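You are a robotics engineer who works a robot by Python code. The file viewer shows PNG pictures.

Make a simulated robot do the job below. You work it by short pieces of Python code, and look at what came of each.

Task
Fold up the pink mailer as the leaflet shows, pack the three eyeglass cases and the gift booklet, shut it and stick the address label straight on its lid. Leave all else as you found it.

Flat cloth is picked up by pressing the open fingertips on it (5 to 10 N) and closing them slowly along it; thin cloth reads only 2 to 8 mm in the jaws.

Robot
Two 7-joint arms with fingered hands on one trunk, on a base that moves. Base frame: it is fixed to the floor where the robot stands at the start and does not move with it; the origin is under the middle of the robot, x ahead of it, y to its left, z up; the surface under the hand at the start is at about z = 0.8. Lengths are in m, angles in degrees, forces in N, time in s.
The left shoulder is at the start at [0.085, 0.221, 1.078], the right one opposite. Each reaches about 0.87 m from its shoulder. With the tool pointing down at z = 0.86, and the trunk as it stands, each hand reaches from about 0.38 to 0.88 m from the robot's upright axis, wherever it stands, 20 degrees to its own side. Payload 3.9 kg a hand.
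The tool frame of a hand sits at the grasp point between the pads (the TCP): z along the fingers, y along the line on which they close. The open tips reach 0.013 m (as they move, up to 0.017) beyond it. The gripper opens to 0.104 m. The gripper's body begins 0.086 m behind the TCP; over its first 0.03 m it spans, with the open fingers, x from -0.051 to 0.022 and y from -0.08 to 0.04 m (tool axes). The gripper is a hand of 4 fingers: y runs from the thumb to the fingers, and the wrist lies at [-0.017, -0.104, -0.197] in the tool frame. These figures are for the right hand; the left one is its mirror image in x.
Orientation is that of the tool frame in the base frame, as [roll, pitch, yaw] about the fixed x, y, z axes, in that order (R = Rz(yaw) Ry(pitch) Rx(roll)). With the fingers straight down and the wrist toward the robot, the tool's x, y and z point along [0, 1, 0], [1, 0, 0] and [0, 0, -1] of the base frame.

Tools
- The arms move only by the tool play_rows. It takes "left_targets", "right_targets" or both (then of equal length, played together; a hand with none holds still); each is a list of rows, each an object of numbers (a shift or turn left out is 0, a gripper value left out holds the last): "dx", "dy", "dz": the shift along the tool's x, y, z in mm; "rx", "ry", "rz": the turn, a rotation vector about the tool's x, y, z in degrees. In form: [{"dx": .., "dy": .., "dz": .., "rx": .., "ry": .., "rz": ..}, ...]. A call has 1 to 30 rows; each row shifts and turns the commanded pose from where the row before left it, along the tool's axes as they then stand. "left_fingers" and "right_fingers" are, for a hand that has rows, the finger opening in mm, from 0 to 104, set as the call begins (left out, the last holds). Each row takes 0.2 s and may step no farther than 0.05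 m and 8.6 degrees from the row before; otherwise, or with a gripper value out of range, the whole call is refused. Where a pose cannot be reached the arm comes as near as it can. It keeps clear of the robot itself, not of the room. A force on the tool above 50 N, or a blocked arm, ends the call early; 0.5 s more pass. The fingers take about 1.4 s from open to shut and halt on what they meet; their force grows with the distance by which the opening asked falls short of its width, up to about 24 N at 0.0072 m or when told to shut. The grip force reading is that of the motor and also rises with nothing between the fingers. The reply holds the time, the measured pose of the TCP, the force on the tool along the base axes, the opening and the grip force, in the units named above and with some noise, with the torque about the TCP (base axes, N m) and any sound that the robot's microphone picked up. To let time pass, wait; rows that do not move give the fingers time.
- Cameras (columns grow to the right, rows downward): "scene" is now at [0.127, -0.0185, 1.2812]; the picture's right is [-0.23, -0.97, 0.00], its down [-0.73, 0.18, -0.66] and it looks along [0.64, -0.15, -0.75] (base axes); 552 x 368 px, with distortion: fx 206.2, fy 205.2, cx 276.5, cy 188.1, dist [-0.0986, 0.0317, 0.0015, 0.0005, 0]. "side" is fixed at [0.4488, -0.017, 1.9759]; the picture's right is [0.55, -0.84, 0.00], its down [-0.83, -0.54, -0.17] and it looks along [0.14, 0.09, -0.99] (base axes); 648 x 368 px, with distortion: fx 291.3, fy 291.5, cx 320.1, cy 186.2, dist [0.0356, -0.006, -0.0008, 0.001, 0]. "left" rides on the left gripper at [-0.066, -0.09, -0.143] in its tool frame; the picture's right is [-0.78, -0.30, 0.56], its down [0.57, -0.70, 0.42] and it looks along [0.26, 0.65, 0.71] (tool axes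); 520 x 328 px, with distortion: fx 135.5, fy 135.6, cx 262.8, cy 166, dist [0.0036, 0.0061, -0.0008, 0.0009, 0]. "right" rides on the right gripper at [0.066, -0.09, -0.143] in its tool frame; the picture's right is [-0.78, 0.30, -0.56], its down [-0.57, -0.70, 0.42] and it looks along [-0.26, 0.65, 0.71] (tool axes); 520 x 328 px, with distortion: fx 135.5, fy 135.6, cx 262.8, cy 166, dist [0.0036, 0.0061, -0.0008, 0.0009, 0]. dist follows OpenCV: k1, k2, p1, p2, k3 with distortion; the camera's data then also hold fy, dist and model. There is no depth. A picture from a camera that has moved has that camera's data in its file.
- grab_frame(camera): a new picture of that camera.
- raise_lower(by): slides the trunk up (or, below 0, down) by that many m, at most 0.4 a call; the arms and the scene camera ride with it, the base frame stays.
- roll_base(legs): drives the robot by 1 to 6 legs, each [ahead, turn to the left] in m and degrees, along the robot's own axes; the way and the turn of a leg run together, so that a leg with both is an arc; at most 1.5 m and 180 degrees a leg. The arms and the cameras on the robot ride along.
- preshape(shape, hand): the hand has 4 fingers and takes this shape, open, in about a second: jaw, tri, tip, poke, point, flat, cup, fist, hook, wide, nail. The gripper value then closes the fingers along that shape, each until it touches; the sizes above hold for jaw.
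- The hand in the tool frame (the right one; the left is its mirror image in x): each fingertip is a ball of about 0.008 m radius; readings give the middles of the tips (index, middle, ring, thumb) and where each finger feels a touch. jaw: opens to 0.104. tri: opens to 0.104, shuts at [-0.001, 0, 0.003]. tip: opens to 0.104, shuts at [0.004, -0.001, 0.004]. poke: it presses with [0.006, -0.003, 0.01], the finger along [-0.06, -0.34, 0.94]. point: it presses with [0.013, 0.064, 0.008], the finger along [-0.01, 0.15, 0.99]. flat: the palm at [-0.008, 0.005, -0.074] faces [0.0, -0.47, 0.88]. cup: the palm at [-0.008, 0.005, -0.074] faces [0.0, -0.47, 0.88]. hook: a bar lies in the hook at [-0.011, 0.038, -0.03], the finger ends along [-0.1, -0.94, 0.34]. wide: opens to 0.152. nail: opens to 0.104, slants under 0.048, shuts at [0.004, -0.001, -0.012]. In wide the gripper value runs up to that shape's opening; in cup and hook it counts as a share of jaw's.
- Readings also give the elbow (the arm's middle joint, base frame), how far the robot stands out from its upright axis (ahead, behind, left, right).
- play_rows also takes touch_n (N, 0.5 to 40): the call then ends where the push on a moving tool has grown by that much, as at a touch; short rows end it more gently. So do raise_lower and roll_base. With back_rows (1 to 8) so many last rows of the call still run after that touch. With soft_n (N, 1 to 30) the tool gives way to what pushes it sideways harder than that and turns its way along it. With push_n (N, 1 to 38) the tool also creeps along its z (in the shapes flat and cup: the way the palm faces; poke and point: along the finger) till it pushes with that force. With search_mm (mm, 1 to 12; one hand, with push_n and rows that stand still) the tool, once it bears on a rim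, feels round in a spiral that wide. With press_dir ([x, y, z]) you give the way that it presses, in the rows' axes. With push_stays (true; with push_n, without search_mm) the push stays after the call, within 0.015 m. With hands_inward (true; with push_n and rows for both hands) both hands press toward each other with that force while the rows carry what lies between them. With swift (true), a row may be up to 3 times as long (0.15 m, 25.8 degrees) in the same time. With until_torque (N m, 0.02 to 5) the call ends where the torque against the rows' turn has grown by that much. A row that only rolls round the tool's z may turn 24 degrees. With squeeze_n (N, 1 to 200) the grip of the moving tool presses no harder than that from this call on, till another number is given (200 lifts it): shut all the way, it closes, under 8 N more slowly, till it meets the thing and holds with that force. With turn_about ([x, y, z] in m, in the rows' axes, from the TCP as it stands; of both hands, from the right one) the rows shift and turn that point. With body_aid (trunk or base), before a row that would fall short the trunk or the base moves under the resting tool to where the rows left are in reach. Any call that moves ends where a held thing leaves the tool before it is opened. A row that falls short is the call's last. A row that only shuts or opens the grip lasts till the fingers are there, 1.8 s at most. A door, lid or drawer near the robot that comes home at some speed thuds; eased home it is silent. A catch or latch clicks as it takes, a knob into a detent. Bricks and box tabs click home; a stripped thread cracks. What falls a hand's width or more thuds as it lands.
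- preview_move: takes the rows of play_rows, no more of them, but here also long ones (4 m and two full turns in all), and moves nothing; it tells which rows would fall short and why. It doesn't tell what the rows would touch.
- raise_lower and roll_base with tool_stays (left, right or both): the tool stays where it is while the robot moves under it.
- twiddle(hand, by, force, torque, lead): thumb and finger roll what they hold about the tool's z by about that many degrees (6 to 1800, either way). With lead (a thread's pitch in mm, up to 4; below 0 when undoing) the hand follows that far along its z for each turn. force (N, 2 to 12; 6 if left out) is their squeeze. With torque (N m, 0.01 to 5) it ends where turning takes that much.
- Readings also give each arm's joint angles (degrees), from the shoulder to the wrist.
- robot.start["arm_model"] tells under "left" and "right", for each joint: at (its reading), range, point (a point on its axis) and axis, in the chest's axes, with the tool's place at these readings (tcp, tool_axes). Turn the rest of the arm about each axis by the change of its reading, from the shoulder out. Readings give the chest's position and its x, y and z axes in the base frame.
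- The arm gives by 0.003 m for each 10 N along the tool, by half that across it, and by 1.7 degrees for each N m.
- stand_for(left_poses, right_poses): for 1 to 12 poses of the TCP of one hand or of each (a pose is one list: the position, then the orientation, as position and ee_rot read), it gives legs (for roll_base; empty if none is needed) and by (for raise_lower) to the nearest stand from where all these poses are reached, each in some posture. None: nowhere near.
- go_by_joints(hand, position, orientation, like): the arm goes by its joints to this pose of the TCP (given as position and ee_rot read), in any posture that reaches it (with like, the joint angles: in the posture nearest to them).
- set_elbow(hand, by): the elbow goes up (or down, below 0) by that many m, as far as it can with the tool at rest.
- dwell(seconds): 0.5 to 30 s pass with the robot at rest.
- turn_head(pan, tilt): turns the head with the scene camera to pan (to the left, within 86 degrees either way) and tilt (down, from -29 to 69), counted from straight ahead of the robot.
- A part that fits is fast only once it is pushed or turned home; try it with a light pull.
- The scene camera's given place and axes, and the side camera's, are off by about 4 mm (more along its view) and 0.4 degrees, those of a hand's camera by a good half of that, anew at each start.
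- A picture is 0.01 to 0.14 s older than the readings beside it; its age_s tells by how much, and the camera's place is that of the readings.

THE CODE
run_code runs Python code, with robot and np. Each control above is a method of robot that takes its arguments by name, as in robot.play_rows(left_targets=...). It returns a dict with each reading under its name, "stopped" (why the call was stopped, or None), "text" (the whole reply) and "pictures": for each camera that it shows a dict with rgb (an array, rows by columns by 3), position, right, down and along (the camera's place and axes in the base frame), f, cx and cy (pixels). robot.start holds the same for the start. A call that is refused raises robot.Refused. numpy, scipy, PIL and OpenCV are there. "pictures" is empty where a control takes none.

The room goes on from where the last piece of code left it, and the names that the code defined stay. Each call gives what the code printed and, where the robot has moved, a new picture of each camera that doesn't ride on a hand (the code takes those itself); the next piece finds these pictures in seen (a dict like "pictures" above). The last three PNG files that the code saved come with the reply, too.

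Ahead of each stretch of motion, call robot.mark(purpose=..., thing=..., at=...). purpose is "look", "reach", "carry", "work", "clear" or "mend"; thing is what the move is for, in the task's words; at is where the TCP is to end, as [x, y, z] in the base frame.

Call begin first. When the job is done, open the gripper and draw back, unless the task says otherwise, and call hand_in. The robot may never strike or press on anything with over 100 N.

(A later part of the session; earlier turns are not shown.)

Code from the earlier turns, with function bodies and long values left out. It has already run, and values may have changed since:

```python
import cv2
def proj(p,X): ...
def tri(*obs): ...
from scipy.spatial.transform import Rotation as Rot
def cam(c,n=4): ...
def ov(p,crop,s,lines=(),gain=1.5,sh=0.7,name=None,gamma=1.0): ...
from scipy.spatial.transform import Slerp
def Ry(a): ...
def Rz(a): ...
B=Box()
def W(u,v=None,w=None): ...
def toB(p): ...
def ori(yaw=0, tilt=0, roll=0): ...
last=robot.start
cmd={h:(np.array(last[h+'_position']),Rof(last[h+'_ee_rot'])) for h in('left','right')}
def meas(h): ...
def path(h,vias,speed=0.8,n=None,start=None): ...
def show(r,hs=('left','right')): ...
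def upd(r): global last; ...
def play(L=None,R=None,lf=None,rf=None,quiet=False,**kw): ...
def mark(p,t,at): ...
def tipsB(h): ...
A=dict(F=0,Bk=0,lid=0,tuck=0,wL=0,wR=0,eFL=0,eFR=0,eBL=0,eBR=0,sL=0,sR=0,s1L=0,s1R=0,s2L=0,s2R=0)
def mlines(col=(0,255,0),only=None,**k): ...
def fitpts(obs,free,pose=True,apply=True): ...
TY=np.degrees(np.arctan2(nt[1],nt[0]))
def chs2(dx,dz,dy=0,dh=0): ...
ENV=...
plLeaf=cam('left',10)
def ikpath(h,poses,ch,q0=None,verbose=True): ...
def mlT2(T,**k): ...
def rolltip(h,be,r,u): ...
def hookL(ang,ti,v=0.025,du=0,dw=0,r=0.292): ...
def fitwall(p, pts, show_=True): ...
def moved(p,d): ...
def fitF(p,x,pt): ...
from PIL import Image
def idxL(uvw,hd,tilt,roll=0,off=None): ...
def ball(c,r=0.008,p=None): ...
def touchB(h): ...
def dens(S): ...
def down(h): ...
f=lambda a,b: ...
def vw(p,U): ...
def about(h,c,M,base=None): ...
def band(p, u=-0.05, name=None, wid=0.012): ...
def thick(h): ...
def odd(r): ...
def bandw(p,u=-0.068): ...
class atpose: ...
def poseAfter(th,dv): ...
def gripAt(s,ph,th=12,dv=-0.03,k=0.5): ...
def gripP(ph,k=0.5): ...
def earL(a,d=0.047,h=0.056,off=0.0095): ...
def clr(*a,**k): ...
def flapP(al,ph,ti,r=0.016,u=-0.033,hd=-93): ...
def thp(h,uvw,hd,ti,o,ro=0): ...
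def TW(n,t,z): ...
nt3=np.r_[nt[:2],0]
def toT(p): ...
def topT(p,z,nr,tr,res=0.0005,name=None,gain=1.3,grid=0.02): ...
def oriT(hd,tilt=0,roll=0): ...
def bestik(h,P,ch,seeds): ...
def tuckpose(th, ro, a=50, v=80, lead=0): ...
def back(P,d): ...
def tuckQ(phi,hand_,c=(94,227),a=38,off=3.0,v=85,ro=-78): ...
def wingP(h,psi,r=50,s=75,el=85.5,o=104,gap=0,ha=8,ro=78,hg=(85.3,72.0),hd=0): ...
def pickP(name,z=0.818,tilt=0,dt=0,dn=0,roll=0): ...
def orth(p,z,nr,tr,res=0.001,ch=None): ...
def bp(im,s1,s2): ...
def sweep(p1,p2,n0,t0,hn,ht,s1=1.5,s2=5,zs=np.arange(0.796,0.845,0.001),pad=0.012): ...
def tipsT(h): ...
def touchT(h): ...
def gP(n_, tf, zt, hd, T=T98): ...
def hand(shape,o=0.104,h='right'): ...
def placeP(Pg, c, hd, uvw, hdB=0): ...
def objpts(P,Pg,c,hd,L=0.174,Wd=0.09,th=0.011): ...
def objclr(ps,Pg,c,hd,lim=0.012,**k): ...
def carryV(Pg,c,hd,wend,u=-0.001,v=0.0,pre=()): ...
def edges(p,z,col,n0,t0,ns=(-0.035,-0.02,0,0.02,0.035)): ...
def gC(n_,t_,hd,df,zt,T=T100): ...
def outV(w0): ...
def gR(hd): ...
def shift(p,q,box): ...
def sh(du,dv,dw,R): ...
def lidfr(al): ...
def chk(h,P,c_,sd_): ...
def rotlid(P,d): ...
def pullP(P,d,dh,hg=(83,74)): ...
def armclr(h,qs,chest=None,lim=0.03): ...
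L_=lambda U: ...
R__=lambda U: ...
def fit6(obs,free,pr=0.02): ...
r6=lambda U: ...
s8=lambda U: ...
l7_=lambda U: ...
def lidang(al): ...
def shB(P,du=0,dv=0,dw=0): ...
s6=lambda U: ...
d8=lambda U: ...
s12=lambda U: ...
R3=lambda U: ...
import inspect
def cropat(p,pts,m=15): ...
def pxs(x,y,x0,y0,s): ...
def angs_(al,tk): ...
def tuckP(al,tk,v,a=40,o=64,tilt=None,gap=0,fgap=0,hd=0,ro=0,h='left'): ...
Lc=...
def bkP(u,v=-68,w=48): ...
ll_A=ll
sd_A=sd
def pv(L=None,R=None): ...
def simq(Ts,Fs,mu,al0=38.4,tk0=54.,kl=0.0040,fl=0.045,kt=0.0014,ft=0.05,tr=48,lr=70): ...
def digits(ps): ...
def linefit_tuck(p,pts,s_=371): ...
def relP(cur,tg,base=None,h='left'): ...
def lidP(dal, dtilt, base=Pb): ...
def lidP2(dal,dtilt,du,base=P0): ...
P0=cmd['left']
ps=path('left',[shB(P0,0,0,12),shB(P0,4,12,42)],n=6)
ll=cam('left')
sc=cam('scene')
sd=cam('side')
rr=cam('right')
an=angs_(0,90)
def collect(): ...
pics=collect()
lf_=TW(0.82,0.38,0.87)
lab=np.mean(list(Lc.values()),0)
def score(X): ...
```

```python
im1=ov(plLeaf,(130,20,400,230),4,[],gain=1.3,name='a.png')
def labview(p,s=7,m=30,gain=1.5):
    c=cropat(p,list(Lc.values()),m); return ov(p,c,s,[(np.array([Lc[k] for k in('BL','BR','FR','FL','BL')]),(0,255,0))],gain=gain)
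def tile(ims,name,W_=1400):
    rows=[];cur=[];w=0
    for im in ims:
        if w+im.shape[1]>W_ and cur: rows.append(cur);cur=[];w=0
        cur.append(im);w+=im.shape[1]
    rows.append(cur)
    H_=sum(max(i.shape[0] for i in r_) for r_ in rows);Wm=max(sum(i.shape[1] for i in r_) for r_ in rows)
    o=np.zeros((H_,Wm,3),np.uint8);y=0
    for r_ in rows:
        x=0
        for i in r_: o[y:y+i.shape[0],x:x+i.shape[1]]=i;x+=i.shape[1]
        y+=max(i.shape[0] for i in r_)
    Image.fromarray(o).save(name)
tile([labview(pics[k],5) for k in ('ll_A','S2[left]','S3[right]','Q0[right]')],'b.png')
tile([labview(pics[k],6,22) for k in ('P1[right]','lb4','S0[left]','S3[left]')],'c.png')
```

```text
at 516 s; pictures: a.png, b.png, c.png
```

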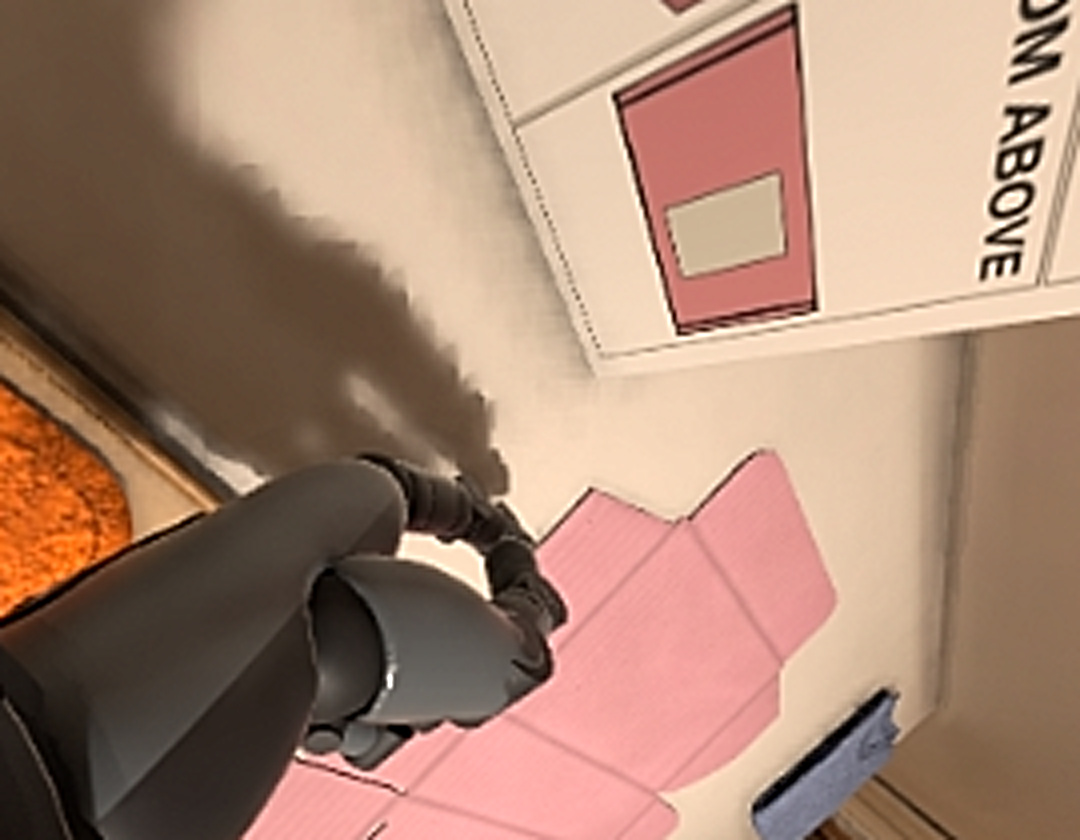

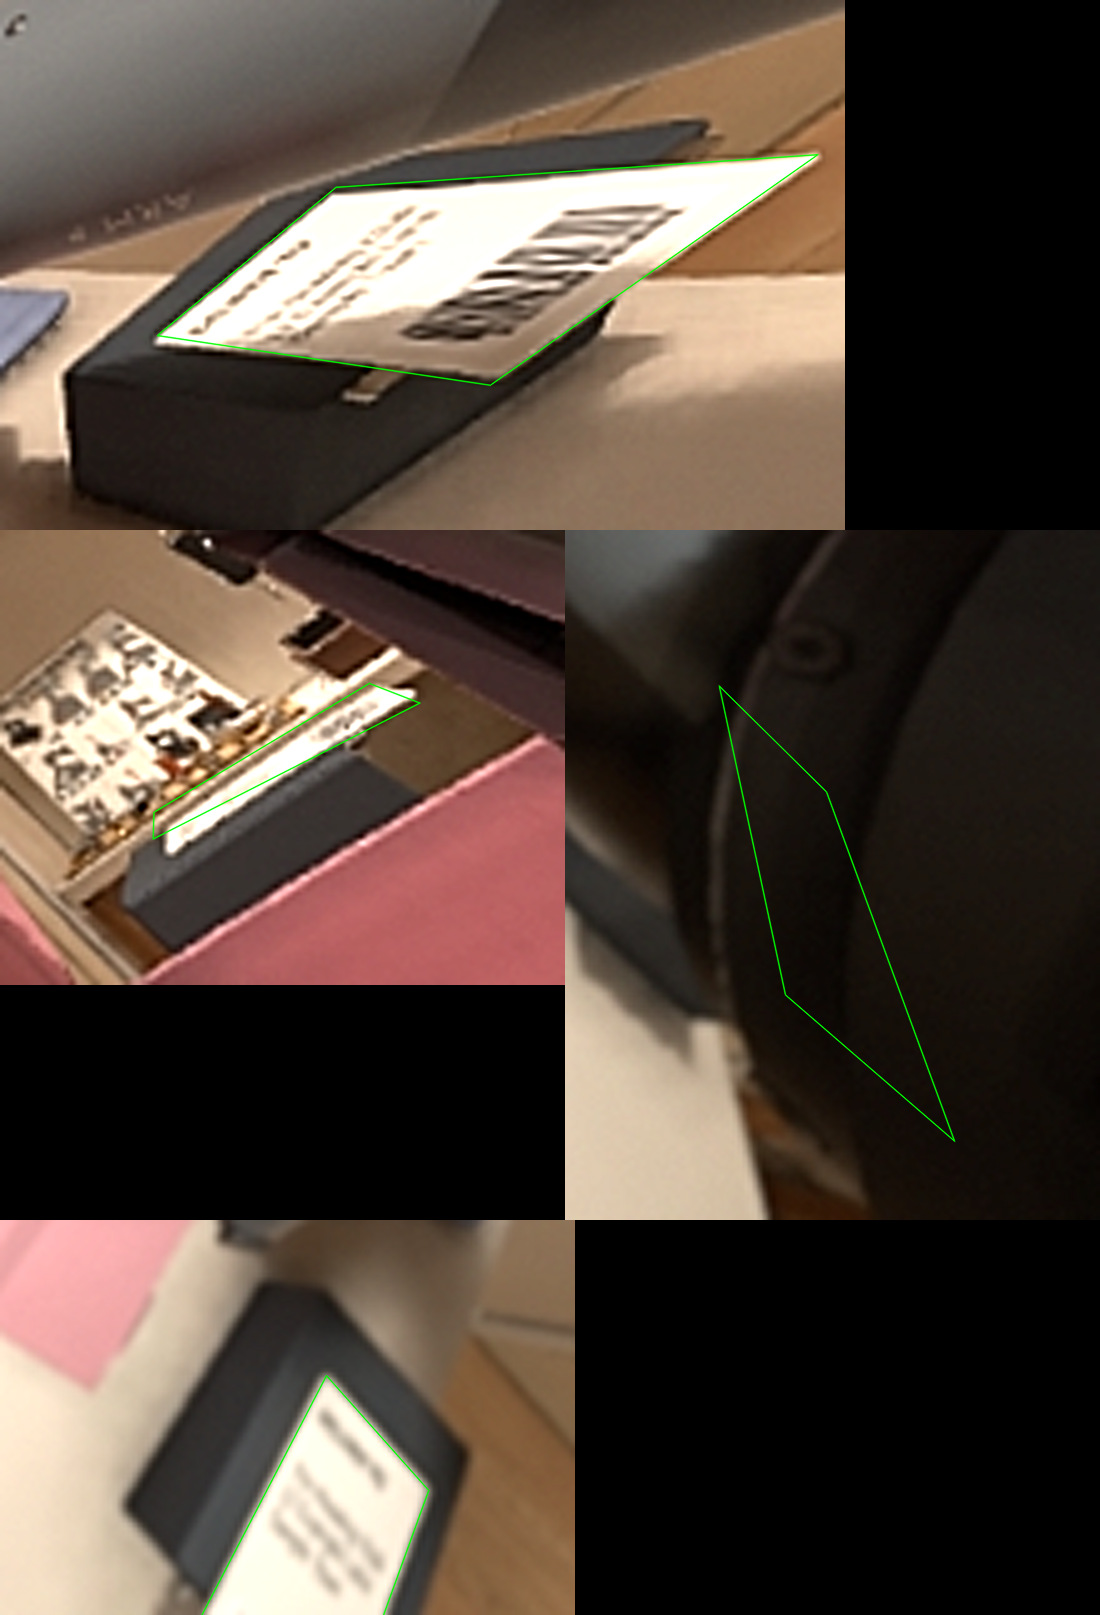

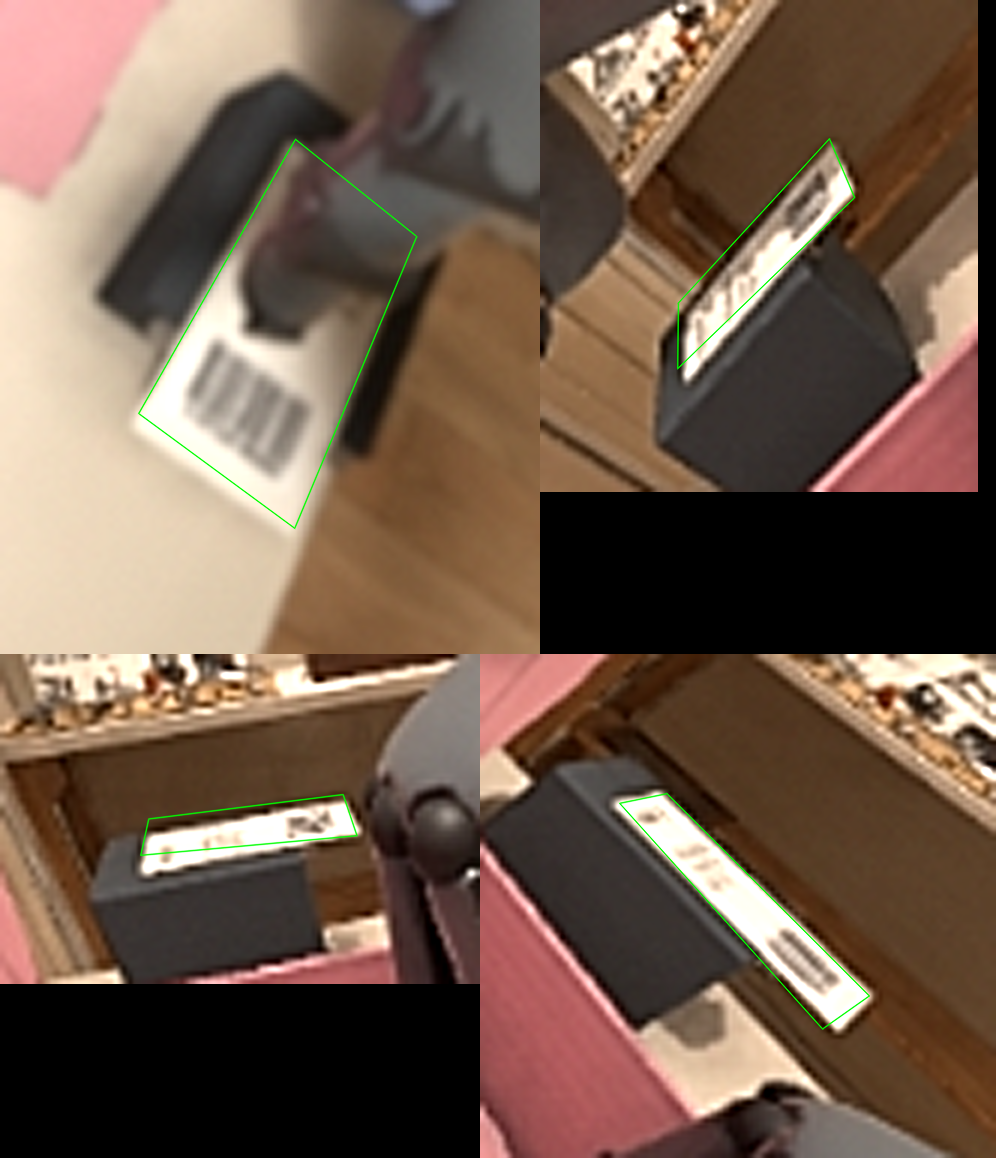

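```python
bx=np.array([pxs(*q,130,20,4) for q in[(795,5),(818,310),(679,335),(614,95)]],np.float32)
lb=np.array([pxs(*q,130,20,4) for q in[(779,171),(788,253),(684,279),(664,209)]],np.float32)
Hm=cv2.getPerspectiveTransform(bx,np.array([[-124,81],[124,81],[124,-81],[-124,-81]],np.float32))
print(np.round(cv2.perspectiveTransform(lb[None],Hm)[0],1))
Hm2=cv2.getPerspectiveTransform(bx,np.array([[100,150],[100+744,150],[100+744,150+486],[100,150+486]],np.float32))
im=cv2.warpPerspective(plLeaf['rgb'].astype(np.uint8),Hm2,(950,760),flags=cv2.INTER_CUBIC); Image.fromarray(im).save('a.png')
ims=[]
for k,s,m in (('ll_A',6,12),('P1[right]',8,10),('lb4',10,10),('S0[left]',10,10),('S3[left]',10,10),('S2[left]',9,10),('sd',10,8),('S9[scene]',10,8)):
    p=pics[k] if k!='sd' else sd_A
    c=[int(v) for v in cropat(p,list(Lc.values()),m)]; im=ov(p,c,s,[],gain=1.15,sh=0.4); print(k,c,s,im.shape); ims.append(im)
tile(ims[:4],'b.png'); tile(ims[4:],'c.png')
```

```text
[[-17.7  56.8]
 [ 57.3  56.9]
 [ 57.9 -57.2]
 [-17.9 -60.3]]
ll_A [369, 24, 526, 94] 6 (420, 906, 3)
P1[right] [207, 210, 273, 295] 8 (680, 528, 3)
lb4 [196, 62, 245, 120] 10 (580, 490, 3)
S0[left] [185, 55, 241, 86] 10 (310, 560, 3)
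S3[left] [355, 216, 417, 276] 10 (600, 620, 3)
S2[left] [402, 226, 475, 277] 9 (459, 657, 3)
sd [386, 284, 440, 339] 10 (550, 540, 3)
S9[scene] [372, 214, 422, 267] 10 (530, 500, 3)
at 516 s; pictures: a.png, b.png, c.png
```

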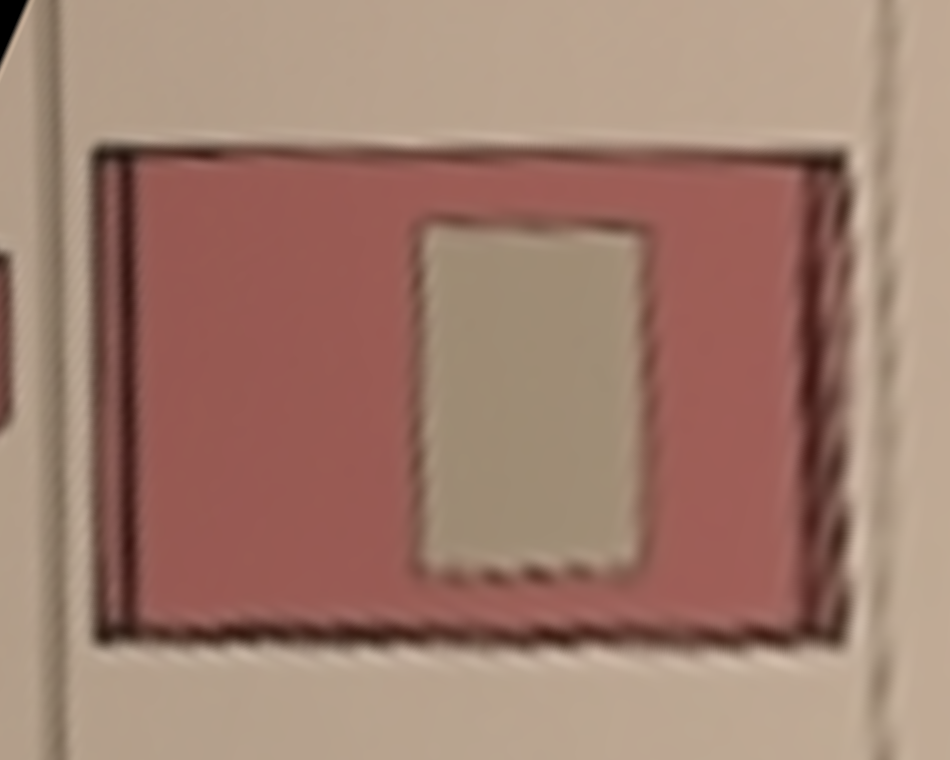

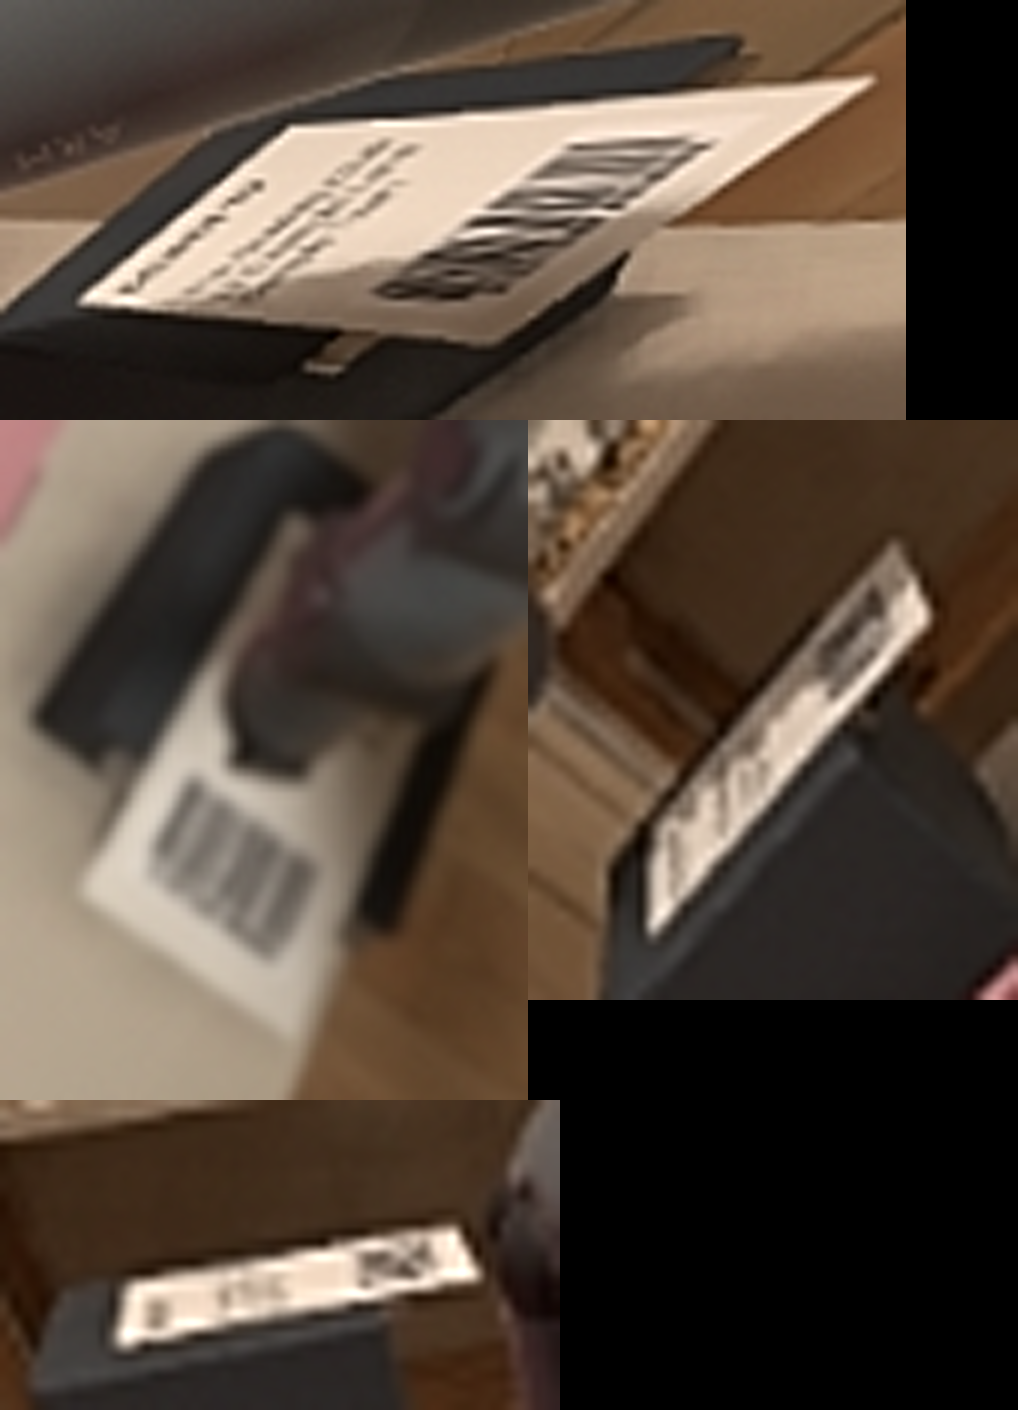

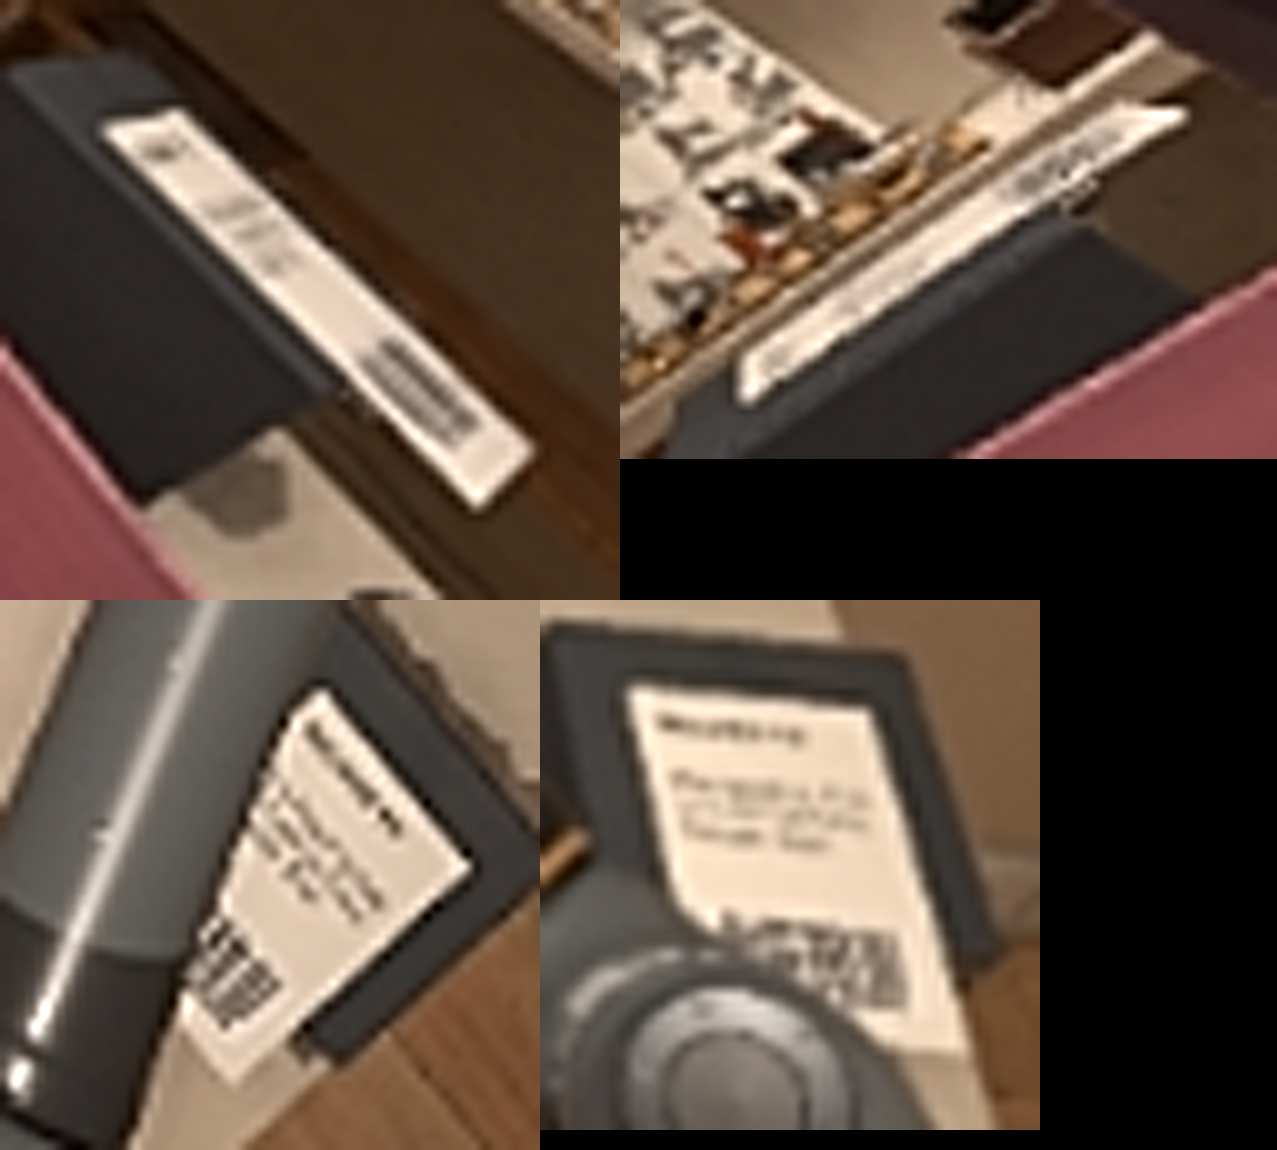

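```python
PV={'A':(ll_A,369,24,6),'P1':(pics['P1[right]'],207,210,8),'lb4':(pics['lb4'],196,62,10),'S0':(pics['S0[left]'],185,55,10),'S3':(pics['S3[left]'],355,216,10),'S2':(pics['S2[left]'],402,226,9),'sd':(sd_A,386,284,10),'S9':(pics['S9[scene]'],372,214,10)}
O={'BL':dict(A=(78,303),lb4=(124,520),S0=(113,248),S3=(100,128),S2=(125,405),sd=(323,88),S9=(87,87)),
'BR':dict(A=(290,127),lb4=(122,408),S0=(123,182),S3=(183,108),S2=(118,357),sd=(472,267),S9=(328,108)),
'FR':dict(A=(877,76),P1=(295,630),lb4=(365,118),S0=(460,125),S3=(535,450),sd=(235,487),S9=(425,452)),
'FL':dict(A=(487,347),P1=(80,470),lb4=(407,195),S0=(482,178),S3=(478,510),S2=(570,113))}
Lc2={}
for k,d in O.items():
    X,res=tri(*[(PV[n][0],pxs(*q,*PV[n][1:])) for n,q in d.items()]); Lc2[k]=X
    print(k,np.round(X,4),np.round(toT(X)*1000,1),[r_.tolist() for r_ in res])
print([round(np.linalg.norm(Lc2[a]-Lc2[b])*1000,1) for a,b in(('BL','BR'),('FL','FR'),('BL','FL'),('BR','FR'))])
# dispenser corners
for nm,d in {'top front left':dict(A=(300,380),lb4=(860-528,755-420),S0=(392,243),S3=(335,392),S2=(1082-620,222)),'top back left':dict(S0=(32,295),S3=(8,72),S2=(672-620,415),S9=(15,28))}.items():
    X,res=tri(*[(PV[n][0],pxs(*q,*PV[n][1:])) for n,q in d.items()]); print(nm,np.round(toT(X)*1000,1),[r_.tolist() for r_ in res])
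```

```text
BL [ 0.4805 -0.4184  0.876 ] [ 584.2 -254.2  876. ] [[-0.3, 0.4], [-0.3, -0.6], [0.0, -1.0], [-0.8, 0.2], [-0.9, 0.5], [0.1, -0.1], [0.2, 0.7]]
BR [ 0.4577 -0.4911  0.8774] [ 584.4 -330.4  877.4] [[-0.4, 0.0], [-0.3, -0.5], [0.1, -0.8], [-1.1, 0.3], [-0.7, -0.2], [0.3, -0.2], [0.1, 0.7]]
FR [ 0.3481 -0.4559  0.8769] [ 469.2 -329.8  876.9] [[0.7, 0.2], [0.2, -2.3], [0.1, -0.7], [-0.6, -0.8], [-0.7, 0.3], [-0.2, -0.1], [0.9, 1.0]]
FL [ 0.3706 -0.3833  0.8756] [ 468.9 -253.8  875.6] [[1.2, 0.3], [0.3, -0.5], [-0.3, -0.2], [-0.1, -0.6], [-0.9, 0.2], [-0.2, -0.2]]
[np.float64(76.2), np.float64(76.0), np.float64(115.3), np.float64(115.2)]
top front left [ 502.3 -242.8  870.4] [[-0.4, -0.2], [0.4, -1.0], [-0.7, -2.3], [-1.9, 0.8], [1.0, 1.3]]
top back left [ 603.5 -232.   877.4] [[0.8, -3.0], [1.2, 0.9], [-1.3, 5.8], [-0.5, 0.7]]
at 516 s; pictures: none, as the robot has not moved
```

```python
ov(ll,(180,120,380,290),5,[],gain=1.3,name='a.png')
ov(sd,(305,190,400,280),11,[],gain=1.3,name='b.png')
ENV['label']=(0.469,0.5845,-0.330,-0.254,0.8755,0.8772); ENV['disp']=(0.499,0.615,-0.352,-0.232,0.8,0.8755)
A.update(lid=91,tuck=90,wL=90,wR=90)
GP=np.array([0,-0.0005,0.0035])
def pickP(ti=75,hd=0,n=485,t=-292,z=876.5):
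    R=oriT(hd,ti,0); return (TW(n/1000,t/1000,z/1000)-R@GP,R)
def labelT(P_label,Pgrip,L0):  # carry grip pose rigidly with the label from frame L0 to P_label
    Q=P_label[1]@L0[1].T; return (P_label[0]+Q@(Pgrip[0]-L0[0]),Q@Pgrip[1])
L0=(TW(0.5843,-0.292,0.8765),Rz(TY))   # label frame: origin at middle of far edge
def labB(beta,u=57.5,v=-20,w=74.0): return (W(np.array([u,v,w])/1000),Rz(B.yaw)@Ry(beta))
qs=[last['right_joint angles'],[-26,49,-43,97,69,71,-34],[-9,33,-58,126,104,59,-94]]
for hd in (0,15,30):
  for ti in (70,80):
    Pk=pickP(ti,hd); Pl=labelT(labB(18),Pk,L0)
    print(hd,ti,chk('right',Pk,chs2(0,0),qs[1:2]),chk('right',Pl,chs2(0,0),qs[2:]),np.round(toB(Pl[0])*1000))
    clr('right',[Pk],'tri',0.03,lim=0.012,skip=()); clr('right',[Pl],'tri',0.0,lim=0.012)
```

```text
0 70 ([-29, 52, -41, 103, 67, 75, -35], 0.0) ([-5, 33, -62, 120, 101, 64, -89], 0.0) [-39. -20. 107.]
    right ('thumb', 'label') [(0, 12)]
    right clear
0 80 ([-31, 33, -29, 89, 44, 76, -22], 0.0) ([0, 33, -70, 113, 89, 72, -78], 0.0) [-40. -20. 107.]
    right ('thumb', 'disp') [(0, 11)]
    right ('thumb', 'F') [(0, 11)]
15 70 ([-25, 59, -46, 98, 59, 75, -21], 0.0) ([-12, 38, -53, 123, 97, 42, -78], 0.0) [-39. -21. 107.]
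    right ('ring', 'label') [(0, 8)]
    right ('thumb', 'label') [(0, 12)]
    right clear
15 80 ([-30, 35, -26, 82, 31, 76, -5], 0.0) ([-11, 35, -58, 114, 75, 49, -61], 0.0) [-40. -21. 107.]
    right ('ring', 'label') [(0, 5)]
    right ('thumb', 'disp') [(0, 11)]
    right ('thumb', 'F') [(0, 11)]
30 70 ([-22, 61, -46, 89, 45, 76, -5], 0.0) ([-12, 43, -49, 121, 83, 27, -56], 0.0) [-39. -22. 107.]
    right ('ring', 'label') [(0, 7)]
    right ('thumb', 'label') [(0, 12)]
    right clear
30 80 ([-25, 36, -22, 72, 16, 81, 13], 0.0) ([-8, 41, -58, 112, 64, 42, -39], 0.0) [-39. -22. 107.]
    right ('wrist', 'table') [(0, 7)]
    right ('ring', 'label') [(0, 3)]
    right ('thumb', 'disp') [(0, 11)]
    right ('thumb', 'F') [(0, 10)]
at 516 s; pictures: a.png, b.png
```

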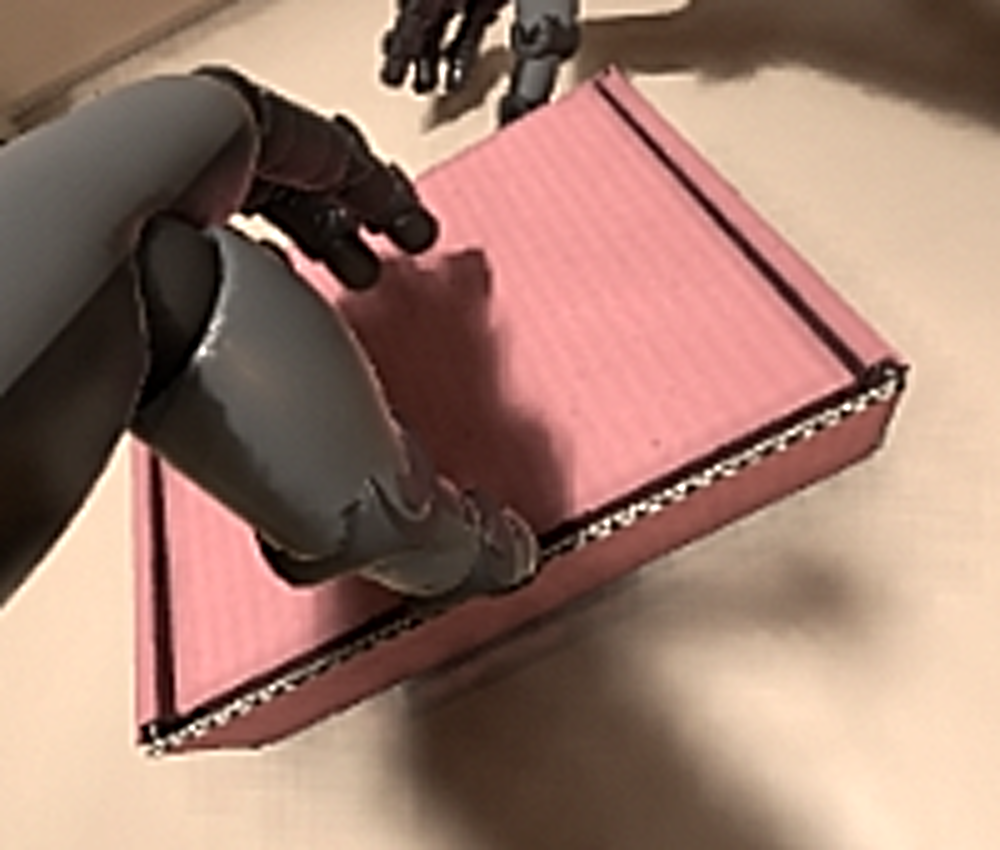

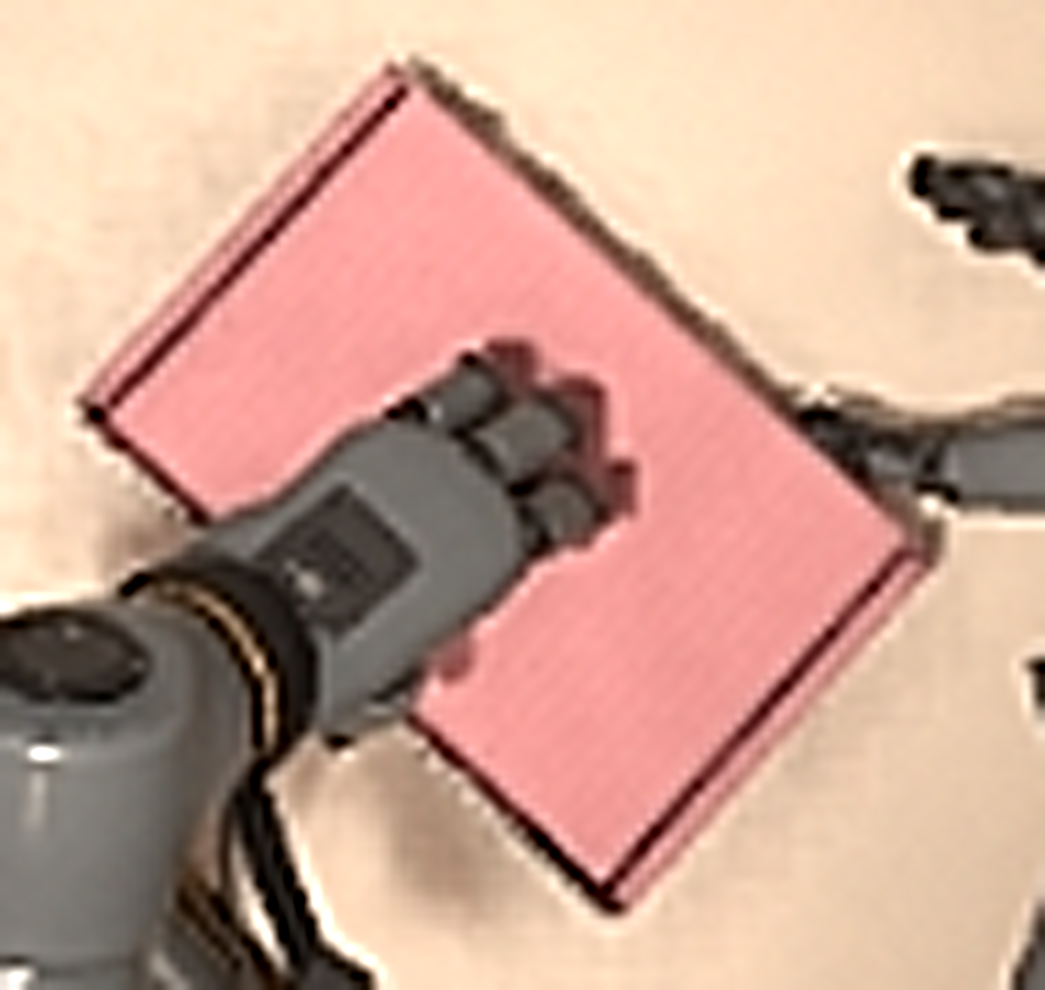

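```python
obs=[(sd,'Bk',(151.5,123,-1),pxs(392,63,305,190,11)),(sd,'Bk',(151.5,-123,-1),pxs(935,545,305,190,11)),(sd,'F',(-151.5,123,-1),pxs(80,405,305,190,11)),(sd,'F',(-151.5,-123,-1),pxs(622,912,305,190,11)),
(ll,'F',(-151.5,-123,-1),pxs(905,372,180,120,5)),(ll,'F',(-151.5,123,-1),pxs(142,752,180,120,5)),(ll,'Bk',(151.5,-123,-1),pxs(612,68,180,120,5))]
x=fitpts(obs,['F'],apply=True); print(B.c,B.yaw)
P0=cmd['right']; TI=78
Pk=pickP(TI); Ppre=(Pk[0]-nt3*0.042+[0,0,0.002],Pk[1])
sl=Slerp([0,1],Rot.from_matrix([P0[1],Pk[1]])); print('rot',np.degrees(Rot.from_matrix(P0[1].T@Pk[1]).magnitude()))
V1=(shB(P0,14,-22,42)[0],sl(0.03).as_matrix())
V2=(W(np.array([115,-170,150])/1000),sl(0.25).as_matrix())
V3=(TW(0.52,-0.27,0.99),sl(0.62).as_matrix())
V4=(TW(0.44,-0.292,0.94),sl(0.88).as_matrix())
psR=path('right',[V1,V2,V3,V4,Ppre],speed=0.85); print(len(psR))
clr('right',psR,'jaw',0.077,lim=0.015,other=('left','jaw',0.076,cmd['left']))
o=ikpath('right',psR,chs2(0,0),verbose=False); print([np.round(q).astype(int).tolist() for q,e in o[::2]],max(e for q,e in o)); armclr('right',[q for q,e in o])
pv(R=psR)
Pl=labelT(labB(18),Pk,L0)
chain=[V1,V2,V3,V4,Ppre,Pk,(Pk[0]+[0,0,0.05],Pk[1]),shB(Pl,0,-60,50),shB(Pl,0,0,30),Pl,shB(Pl,-50,0,0)]
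pv(R=chain)
```

```text
du,dv,dyaw [ 0.85  0.07 -0.79] {'F': np.float64(86.8)} res [ 0.3 -0.2  0.3  0.7 -0.2  0.   0.1  0.5  0.  -0.1  0.1 -0.1 -0.6  0.6]
[ 0.5285 -0.1076  0.803 ] -9.696537291729943
rot 99.69218418418812
18
    right ('thumb', 'Bk') [(0, 2)]
    right ('thumb', 'lid') [(0, 2)]
    right ('thumb', 'wR') [(0, 13)]
    right ('thumb', 's1R') [(0, 14)]
    right ('thumb', 's2R') [(0, 14)]
[[25, 34, -36, 78, 89, -35, 6], [17, 35, -26, 90, 73, -38, 14], [15, 61, -45, 105, 37, -9, 60], [-8, 58, -27, 110, 1, -5, 78], [-30, 45, -7, 114, -27, 5, 87], [-45, 32, -1, 122, -6, 12, 50], [-57, 36, -5, 128, 37, 28, -2], [-31, 76, -50, 122, 76, 84, -34], [-35, 47, -39, 101, 55, 81, -29]] 9.147426237067573e-05
   arm right clear
  pv: every row is in reach
  pv: every row is in reach
at 516 s; pictures: scene, side
```

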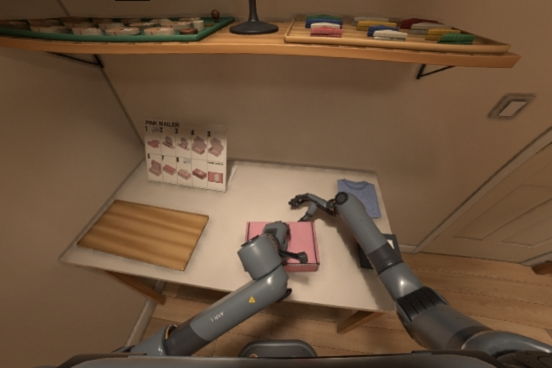

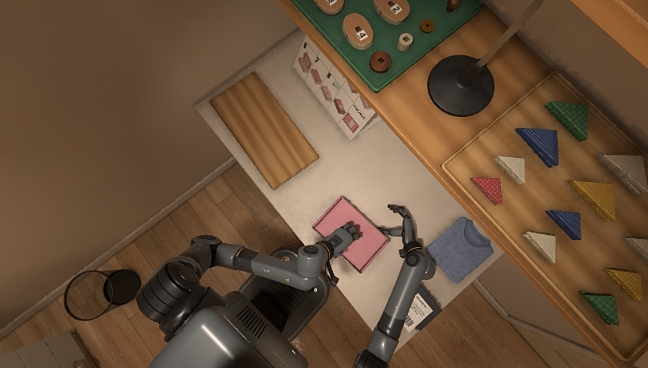

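```python
RL=ori(-72,12,0)
PLw=(W(np.array([42,75,135])/1000),RL)
psL=path('left',[PLw],n=13)
psLf=psL+[psL[-1]]*(len(psR)-len(psL))
s1=clr('left',psLf,'jaw',0.05,lim=0.02,other=('right','jaw',0.077,psR))
o=ikpath('left',psL,chs2(0,0),verbose=False); print([np.round(q).astype(int).tolist() for q,e in o[::3]],max(e for q,e in o)); armclr('left',[q for q,e in o])
PLp=(W(np.array([40,-12,90])/1000),RL)
clr('left',[PLp],'jaw',0.0,lim=0.03,other=('right','tri',0.0,Pl)); print(chk('left',PLp,chs2(0,0),[o[-1][0]]))
ok=pv(L=psL,R=psR)
```

```text
Traceback (most recent call last):
  File "code186", line 8, in clr
    with contextlib.redirect_stdout(b): _clear(*a,**k)
                                        ~~~~~~^^^^^^^^
  File "code50", line 11, in clear
    S=hand(shape,o,h);res={}
  File "code234", line 4, in hand
    if shape!='tri': return _hand0(shape,o,h)
                            ~~~~~~^^^^^^^^^^^
  File "code49", line 26, in hand
    for n,f in zip(('index','middle','ring'),F): S[n]=chain(f,fr)
                                                      ~~~~~^^^^^^
TypeError: 'list' object is not callable
at 516 s; pictures: none, as the robot has not moved
```

```python
import linecache
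src=''.join(linecache.getlines('code49'))
exec(src[:src.index('MCP=')],globals())
RL=ori(-72,12,0)
PLw=(W(np.array([42,75,135])/1000),RL)
psL=path('left',[PLw],n=13)
psLf=psL+[psL[-1]]*(len(psR)-len(psL))
s1=clr('left',psLf,'jaw',0.05,lim=0.02,other=('right','jaw',0.077,psR))
o=ikpath('left',psL,chs2(0,0),verbose=False); print([np.round(q).astype(int).tolist() for q,e in o[::3]],max(e for q,e in o)); armclr('left',[q for q,e in o])
PLp=(W(np.array([40,-12,90])/1000),RL)
clr('left',[PLp],'jaw',0.0,lim=0.03,other=('right','tri',0.0,Pl)); print(chk('left',PLp,chs2(0,0),[o[-1][0]]))
ok=pv(L=psL,R=psR)
print([np.round(toT(P[0])*1000).astype(int).tolist() for P in psR])
```

```text
left clear
[[17, 34, -67, 123, -9, -74, 81], [7, 33, -53, 123, 1, -60, 49], [20, 49, -57, 123, 22, -44, 36], [17, 45, -42, 118, 53, -47, -8], [23, 48, -41, 112, 73, -49, -29]] 2.2014952672881995e-05
   arm left clear
    left ('index', 'lid') [(0, 9)]
    left ('middle', 'Bk') [(0, 21)]
    left ('middle', 'lid') [(0, 9)]
    left ('ring', 'Bk') [(0, 13)]
    left ('ring', 'lid') [(0, 12)]
    left ('thumb', 'lid') [(0, 7)]
([29, 37, -54, 103, 60, -42, -21], 0.0)
  pv: every row is in reach
[[684, 10, 865], [693, -2, 889], [696, -25, 913], [689, -55, 933], [678, -85, 949], [664, -114, 959], [644, -148, 968], [618, -183, 976], [590, -217, 982], [560, -245, 987], [532, -265, 990], [506, -274, 989], [478, -282, 980], [454, -289, 964], [441, -292, 945], [440, -292, 919], [440, -292, 892], [440, -292, 880]]
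at 516 s; pictures: scene, side
```

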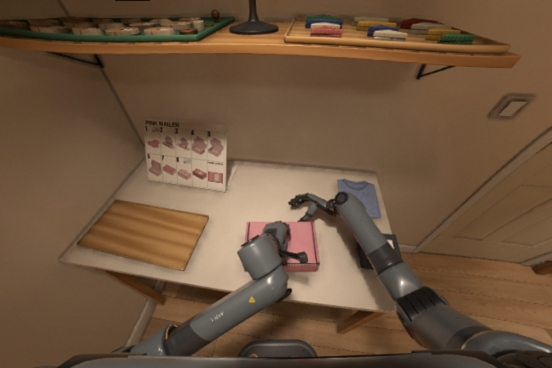

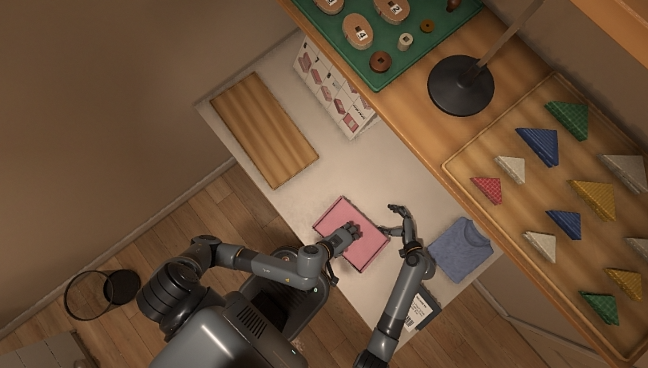

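```python
mark('reach','address label',Ppre[0])
r=play(L=psL,R=psR[:13],lf=0)
ok=not r['stopped'] and np.linalg.norm(meas('right')[0]-cmd['right'][0])<0.005
print(ok)
```

```text
t 519.2 stopped None
  left B [ 41.9  75.  133.8] err [-0.1 -0.  -1.2] ang 1.4 F [ 1.1  0.1 -0.2] M [0.   0.03 0.01] w 0.0 gf 24.2 q [ 38.  59. -59. 112.  83. -35. -26.]
  right B [-104.8 -329.2  176.4] err [-0.9 -1.6 -0.2] ang 0.5 F [-0.8 -0.1 -0.5] M [ 0.   -0.02  0.  ] w 0.081 gf 0.1 q [-57.  47.  -7. 130.  56.  34. -14.]
  > left joints allow a turn about the tool's z of: [170.0, -140.0]
  > right joints allow a turn about the tool's z of: [30.0, -250.0]
True
at 519 s; pictures: scene, side
```

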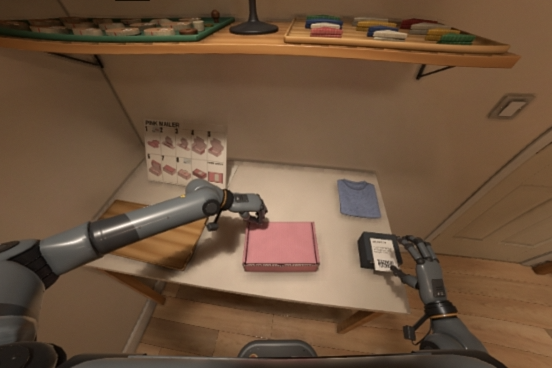

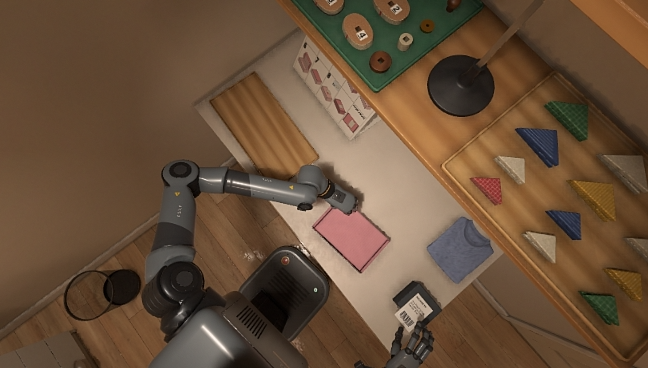

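```python
rr=cam('right',6);ll=cam('left',6);sc=cam('scene',8);sd=cam('side',10)
rr_C,ll_C,sc_C,sd_C=rr,ll,sc,sd
def lablines(F,col=(0,255,0)):
    c=np.array([[0,38,0],[0,-38,0],[-115.2,-38,0],[-115.2,38,0],[0,38,0]])/1000
    return [(F[0]+c@F[1].T,col)]
ov(rr,(130,130,380,328),4,lablines(L0),gain=1.2,name='a.png')
ov(ll,(100,60,420,328),3.3,mlines(only=['lid','F','Bk','sL','sR']),gain=1.2,name='b.png')
r=upd(robot.preshape(shape='tri',hand='right')); show(r,('right',)); print(np.round(np.array(last['right_fingertips'])*1000,1))
```

```text
t 520.1 stopped None
  right B [-104.9 -329.1  176.3] err [-1.  -1.6 -0.3] ang 0.5 F [ 0.5 -0.3  0. ] M [ 0.03  0.04 -0.01] w 0.103 gf 0.1 q [-57.  47.  -7. 130.  56.  34. -14.]
[[ 11.3  57.1   3. ]
 [-11.1  58.5   3.7]
 [-29.9  -6.5 -51.3]
 [ -0.1 -60.    1.2]]
at 520 s; pictures: scene, side, a.png, b.png
```

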